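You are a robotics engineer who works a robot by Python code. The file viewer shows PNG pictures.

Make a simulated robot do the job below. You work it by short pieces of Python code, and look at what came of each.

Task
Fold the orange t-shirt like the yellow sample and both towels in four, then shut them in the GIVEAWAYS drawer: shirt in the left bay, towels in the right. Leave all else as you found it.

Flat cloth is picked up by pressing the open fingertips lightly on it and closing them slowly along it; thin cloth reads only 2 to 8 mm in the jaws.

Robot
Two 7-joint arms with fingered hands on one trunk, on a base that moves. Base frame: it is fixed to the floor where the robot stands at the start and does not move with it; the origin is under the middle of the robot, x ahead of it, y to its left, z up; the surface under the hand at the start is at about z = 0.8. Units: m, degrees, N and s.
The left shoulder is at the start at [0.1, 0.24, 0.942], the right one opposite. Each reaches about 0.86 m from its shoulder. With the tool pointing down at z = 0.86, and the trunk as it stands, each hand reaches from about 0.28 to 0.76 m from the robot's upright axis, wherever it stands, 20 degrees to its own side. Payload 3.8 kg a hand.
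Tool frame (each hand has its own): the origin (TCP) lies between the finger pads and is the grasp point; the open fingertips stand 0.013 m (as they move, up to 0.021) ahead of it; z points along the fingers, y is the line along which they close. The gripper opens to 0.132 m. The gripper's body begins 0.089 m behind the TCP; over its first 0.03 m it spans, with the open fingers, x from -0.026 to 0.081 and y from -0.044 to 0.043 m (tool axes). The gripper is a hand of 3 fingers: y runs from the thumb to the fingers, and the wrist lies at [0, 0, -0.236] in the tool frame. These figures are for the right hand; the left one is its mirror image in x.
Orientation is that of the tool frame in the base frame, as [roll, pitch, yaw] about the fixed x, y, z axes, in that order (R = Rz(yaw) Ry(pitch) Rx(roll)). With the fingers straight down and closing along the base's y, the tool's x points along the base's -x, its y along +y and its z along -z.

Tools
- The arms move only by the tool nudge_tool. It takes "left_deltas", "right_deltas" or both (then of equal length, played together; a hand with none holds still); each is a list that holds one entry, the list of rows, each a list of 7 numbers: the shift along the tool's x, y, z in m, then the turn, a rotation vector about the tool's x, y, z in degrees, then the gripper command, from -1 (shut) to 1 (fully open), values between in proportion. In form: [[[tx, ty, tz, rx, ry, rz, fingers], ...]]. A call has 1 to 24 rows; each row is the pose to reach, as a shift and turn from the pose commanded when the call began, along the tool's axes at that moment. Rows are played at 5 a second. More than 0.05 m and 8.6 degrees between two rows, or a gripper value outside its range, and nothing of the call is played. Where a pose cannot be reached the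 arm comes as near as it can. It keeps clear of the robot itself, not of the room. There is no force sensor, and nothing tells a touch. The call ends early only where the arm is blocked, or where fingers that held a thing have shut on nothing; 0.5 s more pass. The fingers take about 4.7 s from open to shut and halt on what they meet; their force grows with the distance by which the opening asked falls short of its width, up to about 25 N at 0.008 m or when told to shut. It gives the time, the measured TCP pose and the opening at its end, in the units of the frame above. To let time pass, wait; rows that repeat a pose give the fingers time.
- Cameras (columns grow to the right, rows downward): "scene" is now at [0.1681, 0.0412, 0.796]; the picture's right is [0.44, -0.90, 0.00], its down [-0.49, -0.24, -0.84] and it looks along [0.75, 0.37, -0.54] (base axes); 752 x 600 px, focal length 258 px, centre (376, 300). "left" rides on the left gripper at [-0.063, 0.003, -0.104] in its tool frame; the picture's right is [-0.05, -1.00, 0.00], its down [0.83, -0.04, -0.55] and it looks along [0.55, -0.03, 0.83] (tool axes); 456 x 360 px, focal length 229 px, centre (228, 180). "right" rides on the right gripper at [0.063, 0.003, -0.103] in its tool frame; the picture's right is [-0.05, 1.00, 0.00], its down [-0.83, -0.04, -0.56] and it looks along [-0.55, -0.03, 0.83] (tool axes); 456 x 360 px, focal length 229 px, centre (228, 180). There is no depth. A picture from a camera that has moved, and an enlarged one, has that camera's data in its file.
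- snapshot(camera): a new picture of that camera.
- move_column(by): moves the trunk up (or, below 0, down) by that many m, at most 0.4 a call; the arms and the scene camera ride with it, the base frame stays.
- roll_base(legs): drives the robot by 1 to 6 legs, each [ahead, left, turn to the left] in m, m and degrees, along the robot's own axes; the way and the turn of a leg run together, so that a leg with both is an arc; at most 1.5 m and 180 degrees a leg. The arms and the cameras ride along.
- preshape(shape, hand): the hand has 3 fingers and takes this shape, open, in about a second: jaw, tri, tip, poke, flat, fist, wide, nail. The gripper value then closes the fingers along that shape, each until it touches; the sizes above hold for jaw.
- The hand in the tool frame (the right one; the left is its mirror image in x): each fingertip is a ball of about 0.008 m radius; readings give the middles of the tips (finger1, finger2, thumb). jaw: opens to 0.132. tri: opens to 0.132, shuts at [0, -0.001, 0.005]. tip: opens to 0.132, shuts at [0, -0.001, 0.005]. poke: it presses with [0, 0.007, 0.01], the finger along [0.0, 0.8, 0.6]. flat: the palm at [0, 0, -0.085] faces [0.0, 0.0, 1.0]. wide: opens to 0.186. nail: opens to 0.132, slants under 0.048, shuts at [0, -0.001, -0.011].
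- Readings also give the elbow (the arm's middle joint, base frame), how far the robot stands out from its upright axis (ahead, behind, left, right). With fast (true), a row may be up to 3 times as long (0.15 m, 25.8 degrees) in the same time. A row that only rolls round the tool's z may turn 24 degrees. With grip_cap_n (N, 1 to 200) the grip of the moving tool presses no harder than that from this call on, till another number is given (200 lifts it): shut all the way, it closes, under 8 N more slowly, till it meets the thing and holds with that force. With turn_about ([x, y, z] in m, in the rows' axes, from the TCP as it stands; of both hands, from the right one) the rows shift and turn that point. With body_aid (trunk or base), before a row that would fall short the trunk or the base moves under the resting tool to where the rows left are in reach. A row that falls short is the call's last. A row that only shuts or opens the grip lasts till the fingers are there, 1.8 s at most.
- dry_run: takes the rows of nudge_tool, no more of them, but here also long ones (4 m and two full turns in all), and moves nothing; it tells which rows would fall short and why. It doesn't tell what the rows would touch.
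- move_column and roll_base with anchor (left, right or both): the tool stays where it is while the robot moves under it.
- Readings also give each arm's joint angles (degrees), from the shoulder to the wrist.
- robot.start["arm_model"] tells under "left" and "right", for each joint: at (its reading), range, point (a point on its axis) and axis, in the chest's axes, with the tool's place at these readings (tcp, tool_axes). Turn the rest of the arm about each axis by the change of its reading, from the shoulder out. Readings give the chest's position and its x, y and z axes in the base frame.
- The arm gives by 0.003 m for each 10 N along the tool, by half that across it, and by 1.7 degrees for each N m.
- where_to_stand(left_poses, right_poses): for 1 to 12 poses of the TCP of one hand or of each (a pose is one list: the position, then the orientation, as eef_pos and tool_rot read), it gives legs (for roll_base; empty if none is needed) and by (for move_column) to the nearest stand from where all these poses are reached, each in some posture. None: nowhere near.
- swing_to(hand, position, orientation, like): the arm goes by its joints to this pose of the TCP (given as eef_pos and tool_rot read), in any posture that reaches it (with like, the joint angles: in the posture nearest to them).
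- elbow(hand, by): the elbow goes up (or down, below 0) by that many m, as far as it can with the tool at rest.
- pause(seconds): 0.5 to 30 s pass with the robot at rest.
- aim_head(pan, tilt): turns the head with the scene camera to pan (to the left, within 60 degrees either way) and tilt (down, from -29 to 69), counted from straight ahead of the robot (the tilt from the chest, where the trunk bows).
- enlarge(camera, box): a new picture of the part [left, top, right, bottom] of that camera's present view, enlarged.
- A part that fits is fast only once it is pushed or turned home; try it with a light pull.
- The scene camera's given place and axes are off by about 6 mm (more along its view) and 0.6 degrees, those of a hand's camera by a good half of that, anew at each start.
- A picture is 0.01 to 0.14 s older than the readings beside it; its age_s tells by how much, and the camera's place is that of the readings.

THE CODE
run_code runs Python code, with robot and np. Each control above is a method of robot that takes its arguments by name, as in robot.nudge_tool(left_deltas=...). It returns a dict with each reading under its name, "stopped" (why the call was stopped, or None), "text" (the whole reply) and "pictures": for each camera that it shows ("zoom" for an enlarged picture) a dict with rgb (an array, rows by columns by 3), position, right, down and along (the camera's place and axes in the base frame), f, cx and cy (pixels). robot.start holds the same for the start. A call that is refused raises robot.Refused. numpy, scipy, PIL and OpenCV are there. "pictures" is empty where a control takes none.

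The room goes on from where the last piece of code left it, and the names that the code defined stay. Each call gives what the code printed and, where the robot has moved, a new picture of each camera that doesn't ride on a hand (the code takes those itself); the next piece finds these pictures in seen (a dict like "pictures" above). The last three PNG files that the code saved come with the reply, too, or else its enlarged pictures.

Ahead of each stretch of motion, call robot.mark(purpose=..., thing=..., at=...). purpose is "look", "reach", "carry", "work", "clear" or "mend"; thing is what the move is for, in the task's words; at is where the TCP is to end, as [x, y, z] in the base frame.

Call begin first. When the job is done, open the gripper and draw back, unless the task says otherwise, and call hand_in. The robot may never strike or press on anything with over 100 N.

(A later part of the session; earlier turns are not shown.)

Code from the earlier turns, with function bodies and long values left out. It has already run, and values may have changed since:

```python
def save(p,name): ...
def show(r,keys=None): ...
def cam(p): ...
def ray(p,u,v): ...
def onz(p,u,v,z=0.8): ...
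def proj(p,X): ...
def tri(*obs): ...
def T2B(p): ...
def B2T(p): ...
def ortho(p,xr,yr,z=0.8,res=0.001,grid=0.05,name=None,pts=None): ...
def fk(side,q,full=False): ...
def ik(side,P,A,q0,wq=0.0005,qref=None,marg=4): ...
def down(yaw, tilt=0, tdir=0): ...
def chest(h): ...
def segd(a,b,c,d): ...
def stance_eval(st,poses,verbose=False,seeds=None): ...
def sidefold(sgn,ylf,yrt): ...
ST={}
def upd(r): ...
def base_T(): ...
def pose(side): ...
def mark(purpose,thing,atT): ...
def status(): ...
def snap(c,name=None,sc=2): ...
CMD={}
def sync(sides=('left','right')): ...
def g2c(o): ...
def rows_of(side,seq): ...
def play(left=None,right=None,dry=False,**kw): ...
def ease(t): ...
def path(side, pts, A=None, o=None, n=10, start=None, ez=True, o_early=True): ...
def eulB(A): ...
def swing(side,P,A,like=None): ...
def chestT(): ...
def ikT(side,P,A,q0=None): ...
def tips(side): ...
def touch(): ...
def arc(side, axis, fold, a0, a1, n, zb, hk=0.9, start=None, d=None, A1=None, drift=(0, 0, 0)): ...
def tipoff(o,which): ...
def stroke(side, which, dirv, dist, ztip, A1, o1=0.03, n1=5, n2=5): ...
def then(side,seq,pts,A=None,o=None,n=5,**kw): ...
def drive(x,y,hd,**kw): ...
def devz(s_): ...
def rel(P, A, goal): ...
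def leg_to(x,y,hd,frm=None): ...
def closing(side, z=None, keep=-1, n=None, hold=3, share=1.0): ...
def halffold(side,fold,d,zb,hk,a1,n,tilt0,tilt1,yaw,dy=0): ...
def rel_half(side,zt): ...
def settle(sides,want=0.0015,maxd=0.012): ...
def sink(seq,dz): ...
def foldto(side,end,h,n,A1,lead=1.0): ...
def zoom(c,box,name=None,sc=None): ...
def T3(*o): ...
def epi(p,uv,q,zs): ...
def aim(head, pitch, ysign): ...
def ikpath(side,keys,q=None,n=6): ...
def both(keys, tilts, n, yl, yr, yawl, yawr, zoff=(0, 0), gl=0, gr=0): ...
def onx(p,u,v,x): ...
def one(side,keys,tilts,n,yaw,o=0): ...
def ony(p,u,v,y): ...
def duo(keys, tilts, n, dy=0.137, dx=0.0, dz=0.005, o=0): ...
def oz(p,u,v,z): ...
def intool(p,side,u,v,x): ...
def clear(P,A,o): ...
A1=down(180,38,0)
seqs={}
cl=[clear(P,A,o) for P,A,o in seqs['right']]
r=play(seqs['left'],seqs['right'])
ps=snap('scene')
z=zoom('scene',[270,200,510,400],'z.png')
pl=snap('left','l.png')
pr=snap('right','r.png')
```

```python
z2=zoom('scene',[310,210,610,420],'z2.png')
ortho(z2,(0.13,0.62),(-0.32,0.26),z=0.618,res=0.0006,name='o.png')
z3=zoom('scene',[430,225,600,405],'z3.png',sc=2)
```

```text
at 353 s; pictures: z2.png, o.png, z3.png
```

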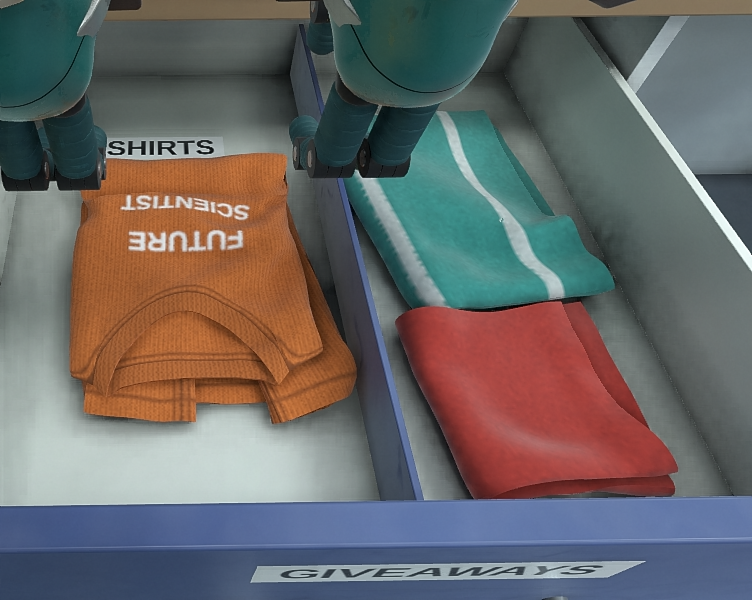

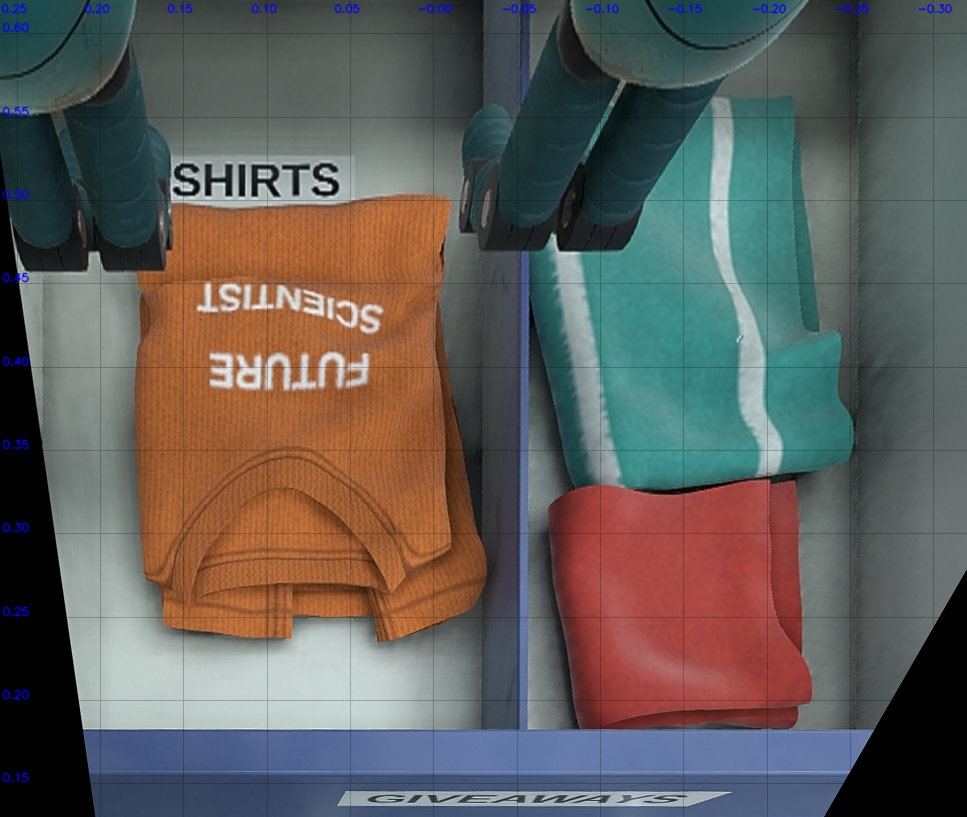

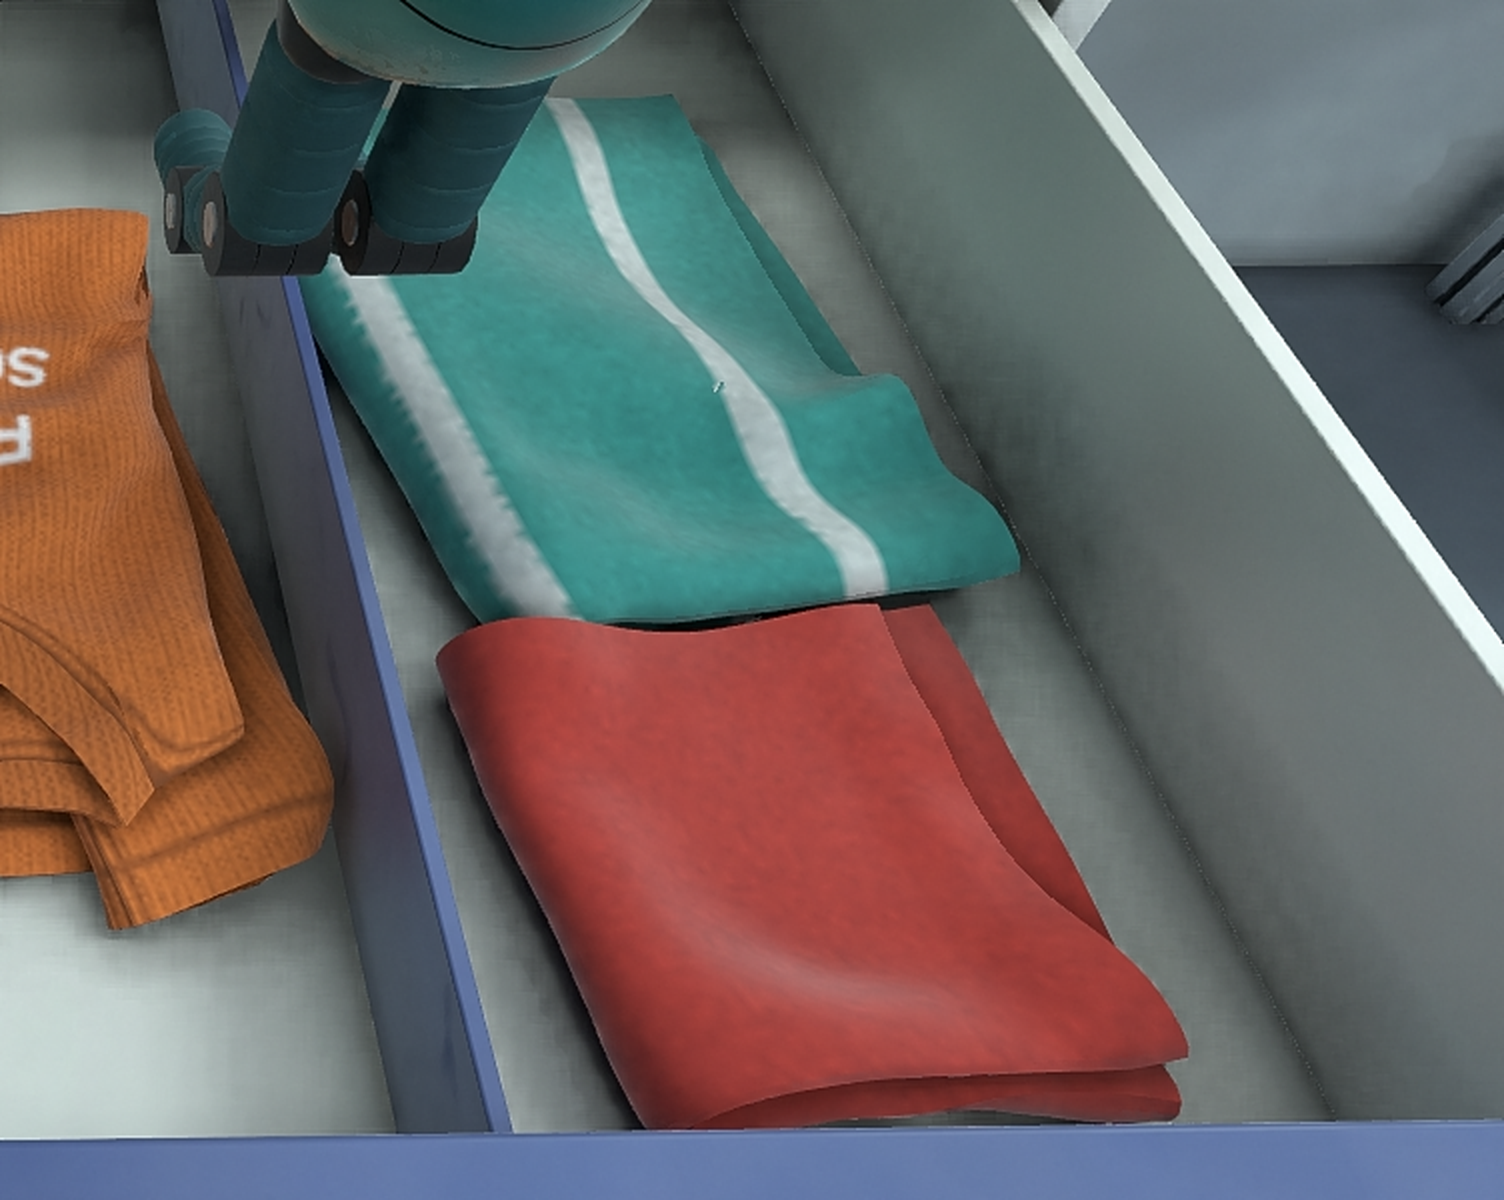

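```python
print('left wall',np.round(B2T(onz(ps,222,267,0)),2),np.round(B2T(onz(ps,178,370,0)),2))
print('shirt corners',T3((pl,470/2,350/2),(pr,434/2,125/2),(z,478,170)),T3((pl,67/2,166/2),(z,237,484)),T3((pr,868/2,217/2),(z,465,492)))
print('panel outer',oz(ps,900,826,0.765),oz(ps,1300,820,0.765))
from scipy.interpolate import PchipInterpolator
def keyed(side,keys,n,o,ez=True):
    # keys: (x,y,z,yaw,tilt), first key = present pose
    K=np.array(keys,float); d=np.linalg.norm(np.diff(K[:,:3],axis=0),axis=1)+np.linalg.norm(np.diff(K[:,3:],axis=0),axis=1)*0.003
    s=np.r_[0,np.cumsum(d)]; s/=s[-1]; f=PchipInterpolator(s,K); out=[]
    for i in range(1,n+1):
        v=f(min(1,ease(i/n)) if ez else i/n); out.append((v[:3],down(v[3],v[4],0),o))
    return out
P=CMD['right'][0]
R=keyed('right',[(*P,180,34),(0.22,-0.03,0.828,138,16),(0.125,-0.065,0.818,104,2),(0.08,-0.075,0.79,92,4),(0.074,-0.075,0.748,90,14),(0.088,-0.075,0.725,90,22)],22,0)
L=path('left',[(0.29,0.25,0.88),(0.25,0.31,0.93)],down(180,15,0),0.132,n=14)
r=play(L,R,dry=True)
R2=keyed('right',[(0.088,-0.075,0.725,90,22),(0.25,-0.075,0.725,90,42),(0.443,-0.075,0.725,90,56)],24,0)
r=play(right=R[::2]+R2[::2]+[R2[-1]],dry=True)
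q=np.array(ST['right_joint angles'])
for P_,A_,o_ in R[2::3]+R2[2::4]+[R2[-1]]:
    q,e,a=ikT('right',P_,A_,q); print(np.round(P_,3),np.round(q),round(e,3),round(a,1))
```

```text
left wall [1.11 0.96 0.  ] [0.5  0.93 0.  ]
shirt corners (array([ 0.484, -0.003,  0.628]), [[np.float64(0.9), np.float64(1.6)], [np.float64(-2.0), np.float64(-0.2)], [np.float64(-3.9), np.float64(6.6)]]) (array([0.247, 0.166, 0.604]), [[np.float64(2.9), np.float64(2.7)], [np.float64(-4.4), np.float64(2.6)]]) (array([0.235, 0.032, 0.62 ]), [[np.float64(-0.3), np.float64(0.2)], [np.float64(0.4), np.float64(0.2)]])
panel outer [0.119 0.036 0.765] [ 0.119 -0.162  0.765]
every row is in reach
left fingertips at the last pose, as now bent (base frame): [[0.073, 0.388, 0.919], [0.083, 0.366, 0.919], [0.12, 0.397, 0.933]]
right fingertips at the last pose, as now bent (base frame): [[0.093, -0.013, 0.716], [0.113, -0.004, 0.725], [0.123, -0.053, 0.721]]
every row is in reach
right fingertips at the last pose, as now bent (base frame): [[0.421, 0.138, 0.712], [0.433, 0.144, 0.732], [0.447, 0.096, 0.723]]
[0.308 0.01  0.826] [  90.   43. -106.  118.   41.  -67.  -59.] 0.0 0.0
[ 0.269 -0.009  0.828] [  88.   48. -103.  124.   46.  -68.  -49.] 0.0 0.0
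[ 0.219 -0.03   0.828] [ 84.  54. -99. 130.  53. -70. -35.] 0.0 0.0
[ 0.165 -0.052  0.824] [ 81.  59. -97. 134.  61. -70. -20.] 0.0 0.0
[ 0.107 -0.069  0.812] [ 110.   45. -137.  140.   49.  -42.   28.] 0.0 0.0
[ 0.075 -0.075  0.767] [ 102.   34. -143.  140.   27.  -52.   60.] 0.008 1.6
[ 0.082 -0.075  0.731] [  88.   31. -143.  139.   12.  -73.   66.] 0.0 0.0
[ 0.111 -0.075  0.725] [  87.   30. -143.  135.   10.  -76.   66.] 0.0 0.0
[ 0.164 -0.075  0.725] [  88.   31. -143.  130.    7.  -76.   65.] 0.0 0.0
[ 0.236 -0.075  0.725] [  89.   31. -143.  121.    5.  -74.   65.] 0.0 0.0
[ 0.314 -0.075  0.725] [  90.   30. -142.  110.    3.  -69.   65.] 0.0 0.0
[ 0.386 -0.075  0.725] [  89.   29. -141.   97.    2.  -62.   64.] 0.0 0.0
[ 0.436 -0.075  0.725] [  88.   27. -140.   86.    2.  -56.   64.] 0.0 0.0
[ 0.443 -0.075  0.725] [  88.   27. -140.   85.    2.  -55.   64.] 0.0 0.0
at 353 s; pictures: scene
```

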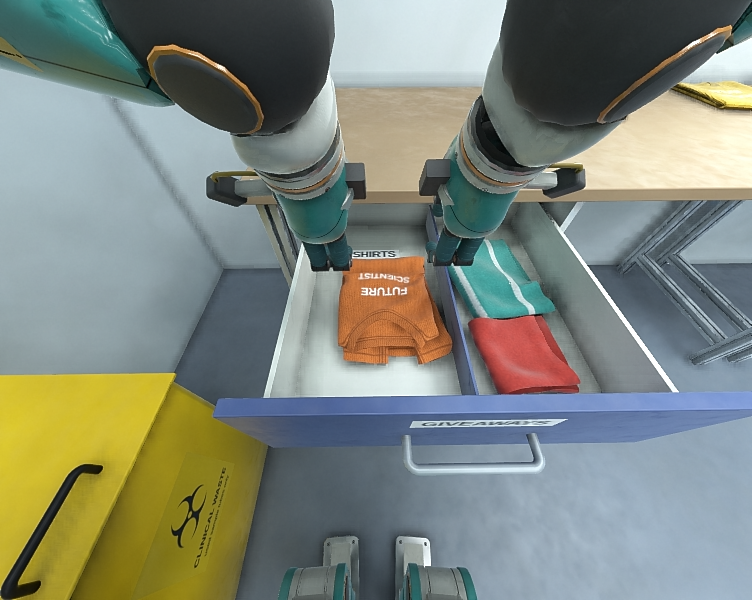

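```python
P=CMD['right'][0]
R=keyed('right',[(*P,180,34),(0.22,-0.03,0.828,138,14),(0.125,-0.06,0.815,104,-1),(0.083,-0.07,0.788,92,-2),(0.078,-0.07,0.748,90,7),(0.088,-0.07,0.725,90,17)],20,0)
L=path('left',[(0.295,0.25,0.88),(0.26,0.31,0.93)],down(180,15,0),0.132,n=14)
r=play(L,R,dry=True)
if 'short' not in r['text']:
    mark('reach','GIVEAWAYS drawer',(0.088,-0.07,0.725))
    r=play(L,R); status(); touch(); print(tips('right'))
    pr=snap('right','r.png')
```

```text
every row is in reach
left fingertips at the last pose, as now bent (base frame): [[0.082, 0.392, 0.919], [0.092, 0.371, 0.919], [0.13, 0.401, 0.933]]
right fingertips at the last pose, as now bent (base frame): [[0.09, -0.009, 0.717], [0.111, 0.001, 0.724], [0.121, -0.049, 0.721]]
t 357.5 stopped None base [-0.133  0.111 -0.8  ] chest z 1.1831
  left [0.26   0.3105 0.9296] y [-0.97  0.   -0.26] z [ 0.26 -0.   -0.97] open 0.1307 q [80.0, 72.1, -76.4, 131.5, -108.8, 76.5, 80.9]
  right [ 0.0882 -0.0692  0.7255] y [ 0.  1. -0.] z [ 0.29 -0.   -0.96] open 0.0 q [55.9, 53.5, -104.9, 137.9, 17.3, -80.2, 21.6]
left cmd [0.26 0.31 0.93] dev mm [ 0.   0.5 -0.4] rot [-0.2 -0.2 -0.1] open 0.1307 tips [[-0.0126, 0.0736, 0.005], [0.0121, 0.0742, 0.0047], [0.0005, -0.0751, 0.0044]]
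right cmd [ 0.088 -0.07   0.725] dev mm [0.2 0.8 0.5] rot [-0.1  0.  -0. ] open 0.0 tips [[0.012, 0.0036, 0.0044], [-0.0121, 0.003, 0.0053], [-0.0003, -0.0053, 0.0031]]
[[ 0.07797546 -0.06557641  0.7177778 ]
 [ 0.10128523 -0.06617798  0.72396428]
 [ 0.08935339 -0.07447413  0.72263202]]
at 358 s; pictures: scene, r.png
```

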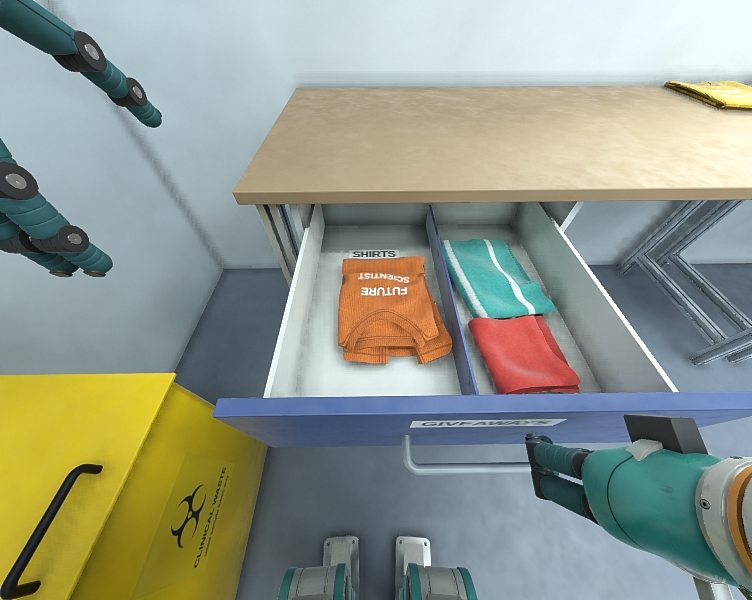

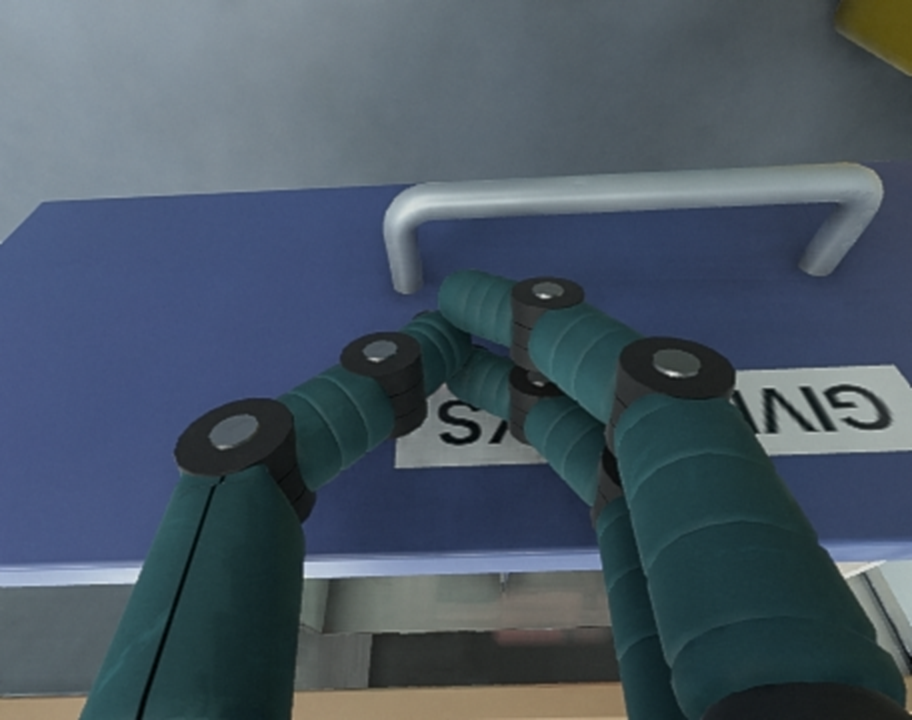

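```python
R2=keyed('right',[(0.088,-0.07,0.725,90,17),(0.24,-0.07,0.725,90,41),(0.442,-0.07,0.725,90,56)],24,0)
r=play(right=R2,dry=True)
if 'short' not in r['text']:
    mark('work','GIVEAWAYS drawer',(0.45,-0.07,0.725))
    r=play(right=R2); status(); touch(); print(tips('right'))
    pr=snap('right','r.png'); pl=snap('left','l.png'); z=zoom('scene',[230,150,590,330],'z.png')
```

```text
every row is in reach
right fingertips at the last pose, as now bent (base frame): [[0.427, 0.123, 0.712], [0.439, 0.129, 0.732], [0.435, 0.117, 0.724]]
t 362.8 stopped None base [-0.133  0.111 -0.8  ] chest z 1.1834
  left [0.2596 0.3107 0.9297] y [-0.96  0.   -0.26] z [ 0.26 -0.   -0.96] open 0.1307 q [80.0, 72.0, -76.5, 131.4, -108.8, 76.4, 80.8]
  right [ 0.4354 -0.0684  0.7221] y [-0.01  1.   -0.  ] z [ 0.82  0.   -0.57] open 0.0 q [62.5, 40.7, -97.9, 86.3, -6.7, -54.7, 25.1]
left cmd [0.26 0.31 0.93] dev mm [-0.4  0.7 -0.3] rot [-0.2 -0.3 -0.1] open 0.1307 tips [[-0.0126, 0.0736, 0.005], [0.0121, 0.0742, 0.0047], [0.0005, -0.0751, 0.0044]]
right cmd [ 0.442 -0.07   0.725] dev mm [-6.6  1.6 -2.9] rot [-0.1  0.5  0.3] open 0.0 tips [[0.012, 0.0036, 0.0044], [-0.0115, 0.0002, 0.0029], [0.0001, -0.0071, 0.0024]]
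[[ 0.4322591  -0.06484981  0.70971474]
 [ 0.44435199 -0.06816284  0.72993468]
 [ 0.43741024 -0.0755106   0.72066523]]
at 363 s; pictures: scene, r.png, l.png, z.png
```

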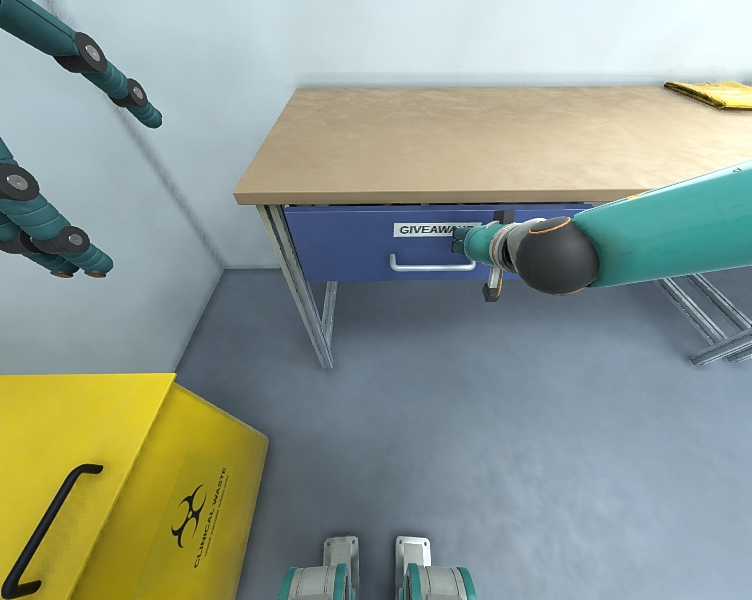

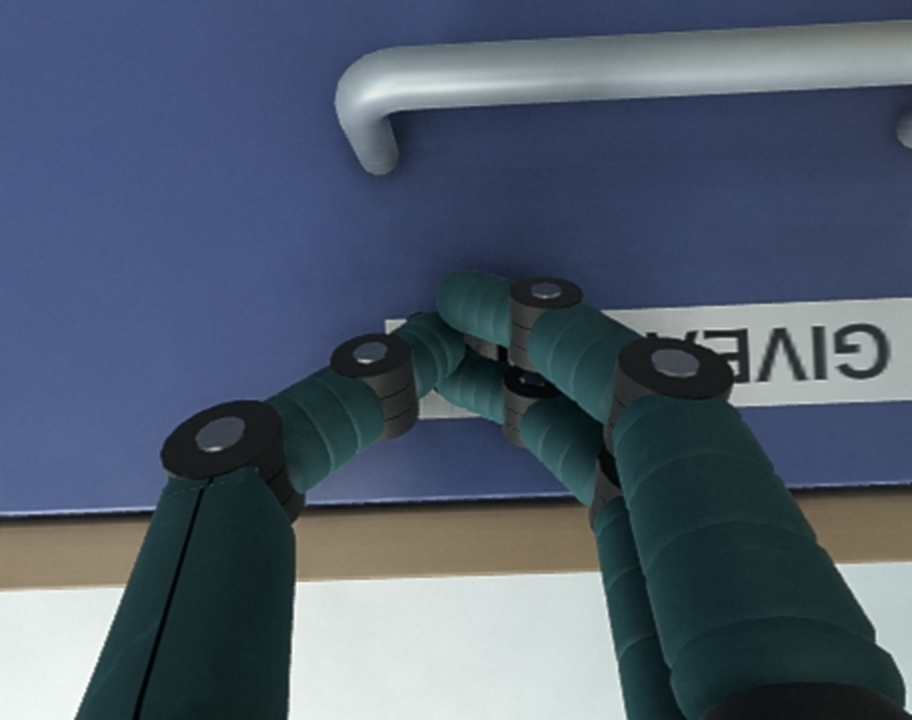

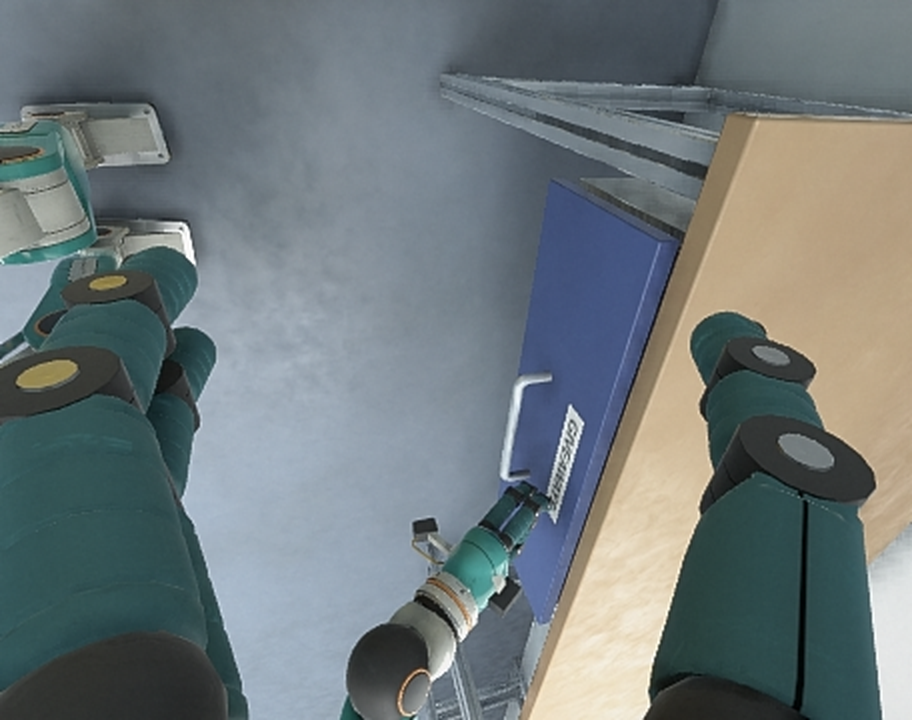

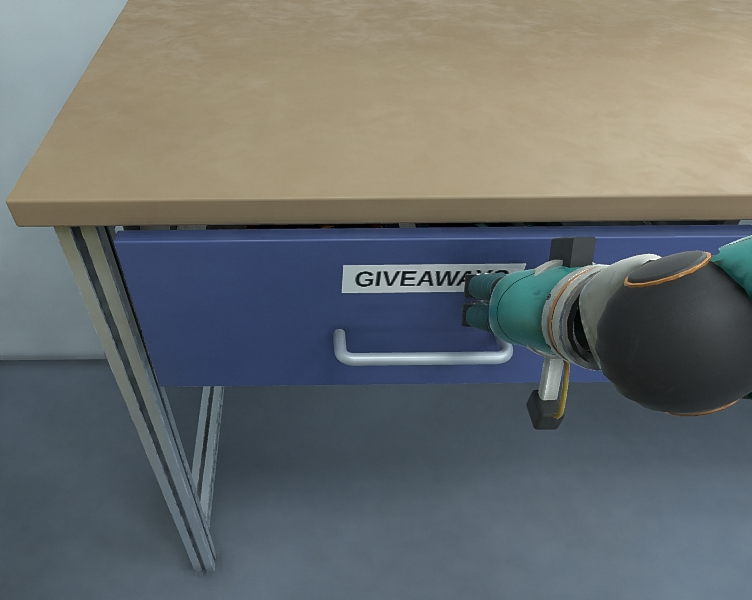

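```python
A=CMD['right'][1]
for step,n in ((0.014,3),(0.004,1),(0.004,1),(0.003,1),(0.003,1)):
    P=CMD['right'][0]; x0=pose('right')[0][0]
    r=play(right=[(P+[step*(i+1)/n,0,0],A,0) for i in range(n)])
    Pm=pose('right')[0]; dev=Pm-CMD['right'][0]
    print(step,'moved',round(Pm[0]-x0,4),'x',round(Pm[0],4),'dev',np.round(dev*1000,1),'tip',np.round(tips('right')[1],4),r['stopped'])
    if r['stopped'] or dev[0]<-0.0092: break
pr=snap('right','r.png'); z=zoom('scene',[230,150,590,330],'z.png')
```

```text
0.014 moved 0.0133 x 0.4487 dev [-7.3  1.7 -3.3] tip [ 0.4576 -0.068   0.7296] None
0.004 moved 0.0014 x 0.4501 dev [-9.9  2.9 -4. ] tip [ 0.458  -0.0672  0.7308] None
at 365 s; pictures: scene, r.png, z.png
```

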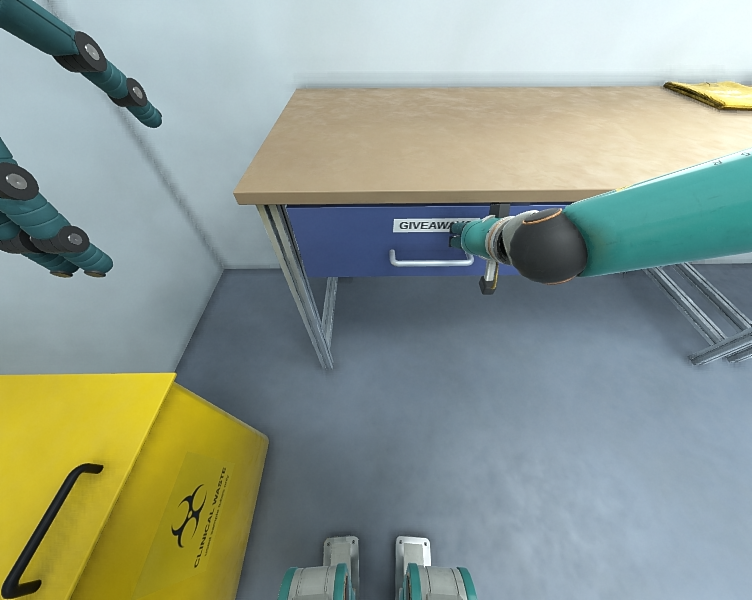

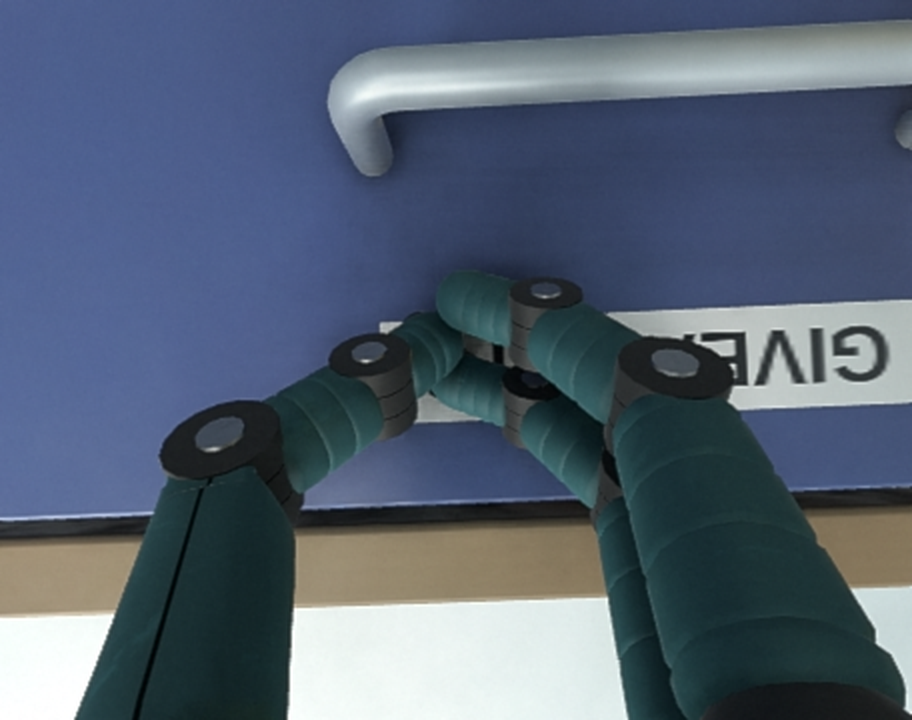

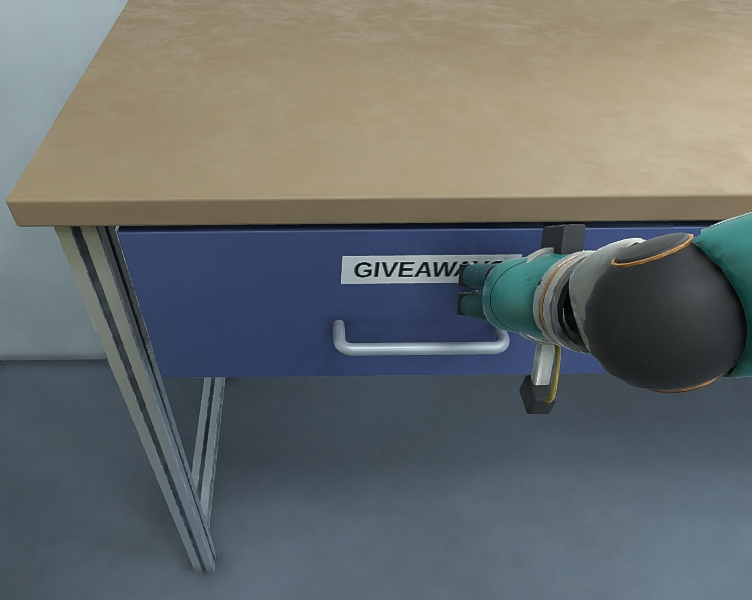

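```python
P=CMD['right'][0]
R=keyed('right',[(*P,90,56),(0.40,-0.075,0.735,90,52),(0.32,-0.10,0.79,90,36),(0.27,-0.13,0.87,90,20)],14,0.132)
R=[(p,a,0.0 if i<2 else o) for i,(p,a,o) in enumerate(R)]
r=play(right=R,dry=True)
if 'short' not in r['text']:
    mark('clear','GIVEAWAYS drawer',(0.27,-0.13,0.87))
    r=play(right=R); status()
    ps=snap('scene'); z=zoom('scene',[230,150,590,330],'z.png'); z4=zoom('scene',[560,40,752,190],'z4.png'); pl=snap('left','l.png')
    print('panel top edge',np.round(B2T(onz(z,300,231,0.765)),3),'table lower edge',np.round(B2T(onz(z,300,223,0.77)),3))
```

```text
every row is in reach
right fingertips at the last pose, as now bent (base frame): [[0.289, -0.006, 0.861], [0.31, 0.0, 0.873], [0.303, -0.012, 0.868]]
t 367.8 stopped None base [-0.133  0.111 -0.8  ] chest z 1.1833
  left [0.26   0.3105 0.9292] y [-0.97  0.   -0.26] z [ 0.26 -0.   -0.97] open 0.1307 q [80.0, 72.0, -76.5, 131.4, -108.8, 76.4, 80.8]
  right [ 0.2695 -0.1296  0.8698] y [-0.  1. -0.] z [ 0.34 -0.   -0.94] open 0.1318 q [87.4, 73.6, -100.3, 129.4, 55.9, -59.6, -4.3]
panel top edge [0.476 0.107 0.765] table lower edge [0.48  0.107 0.77 ]
at 368 s; pictures: scene, z.png, z4.png, l.png
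```

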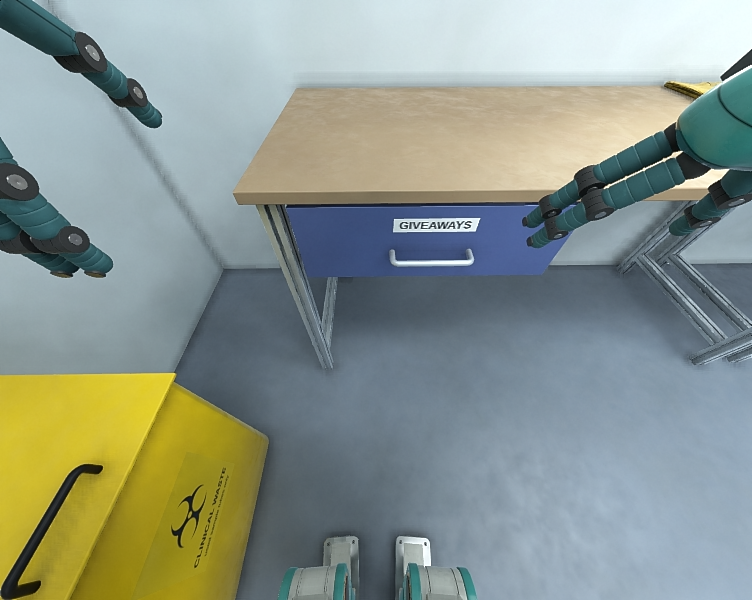

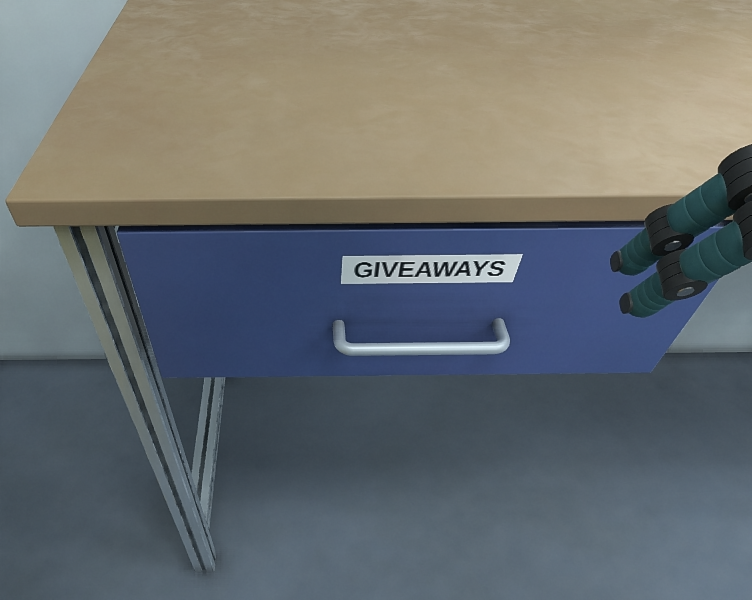

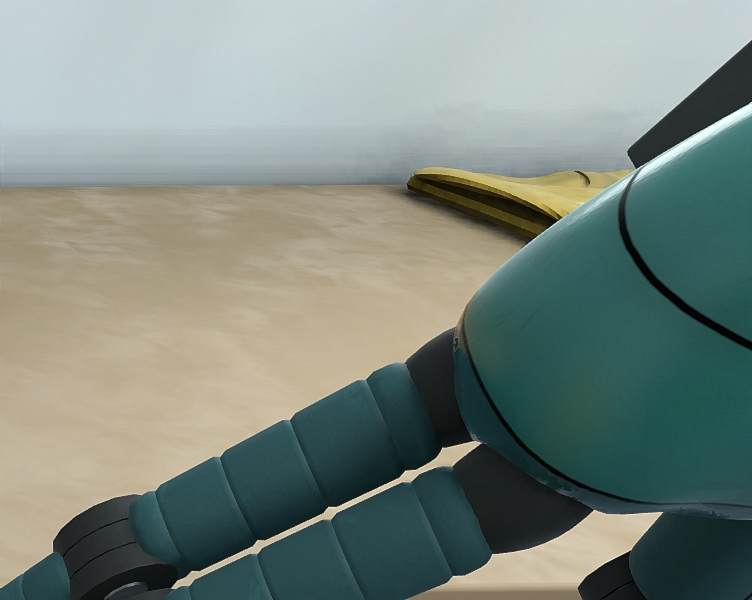

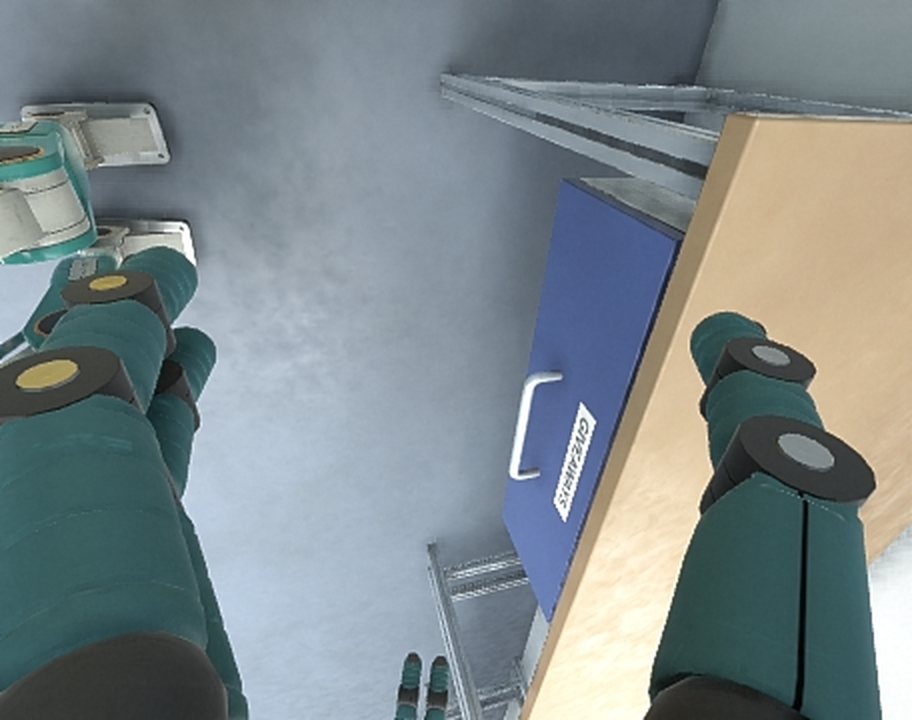

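Request:
hand_in()

```text
Handed in.
```

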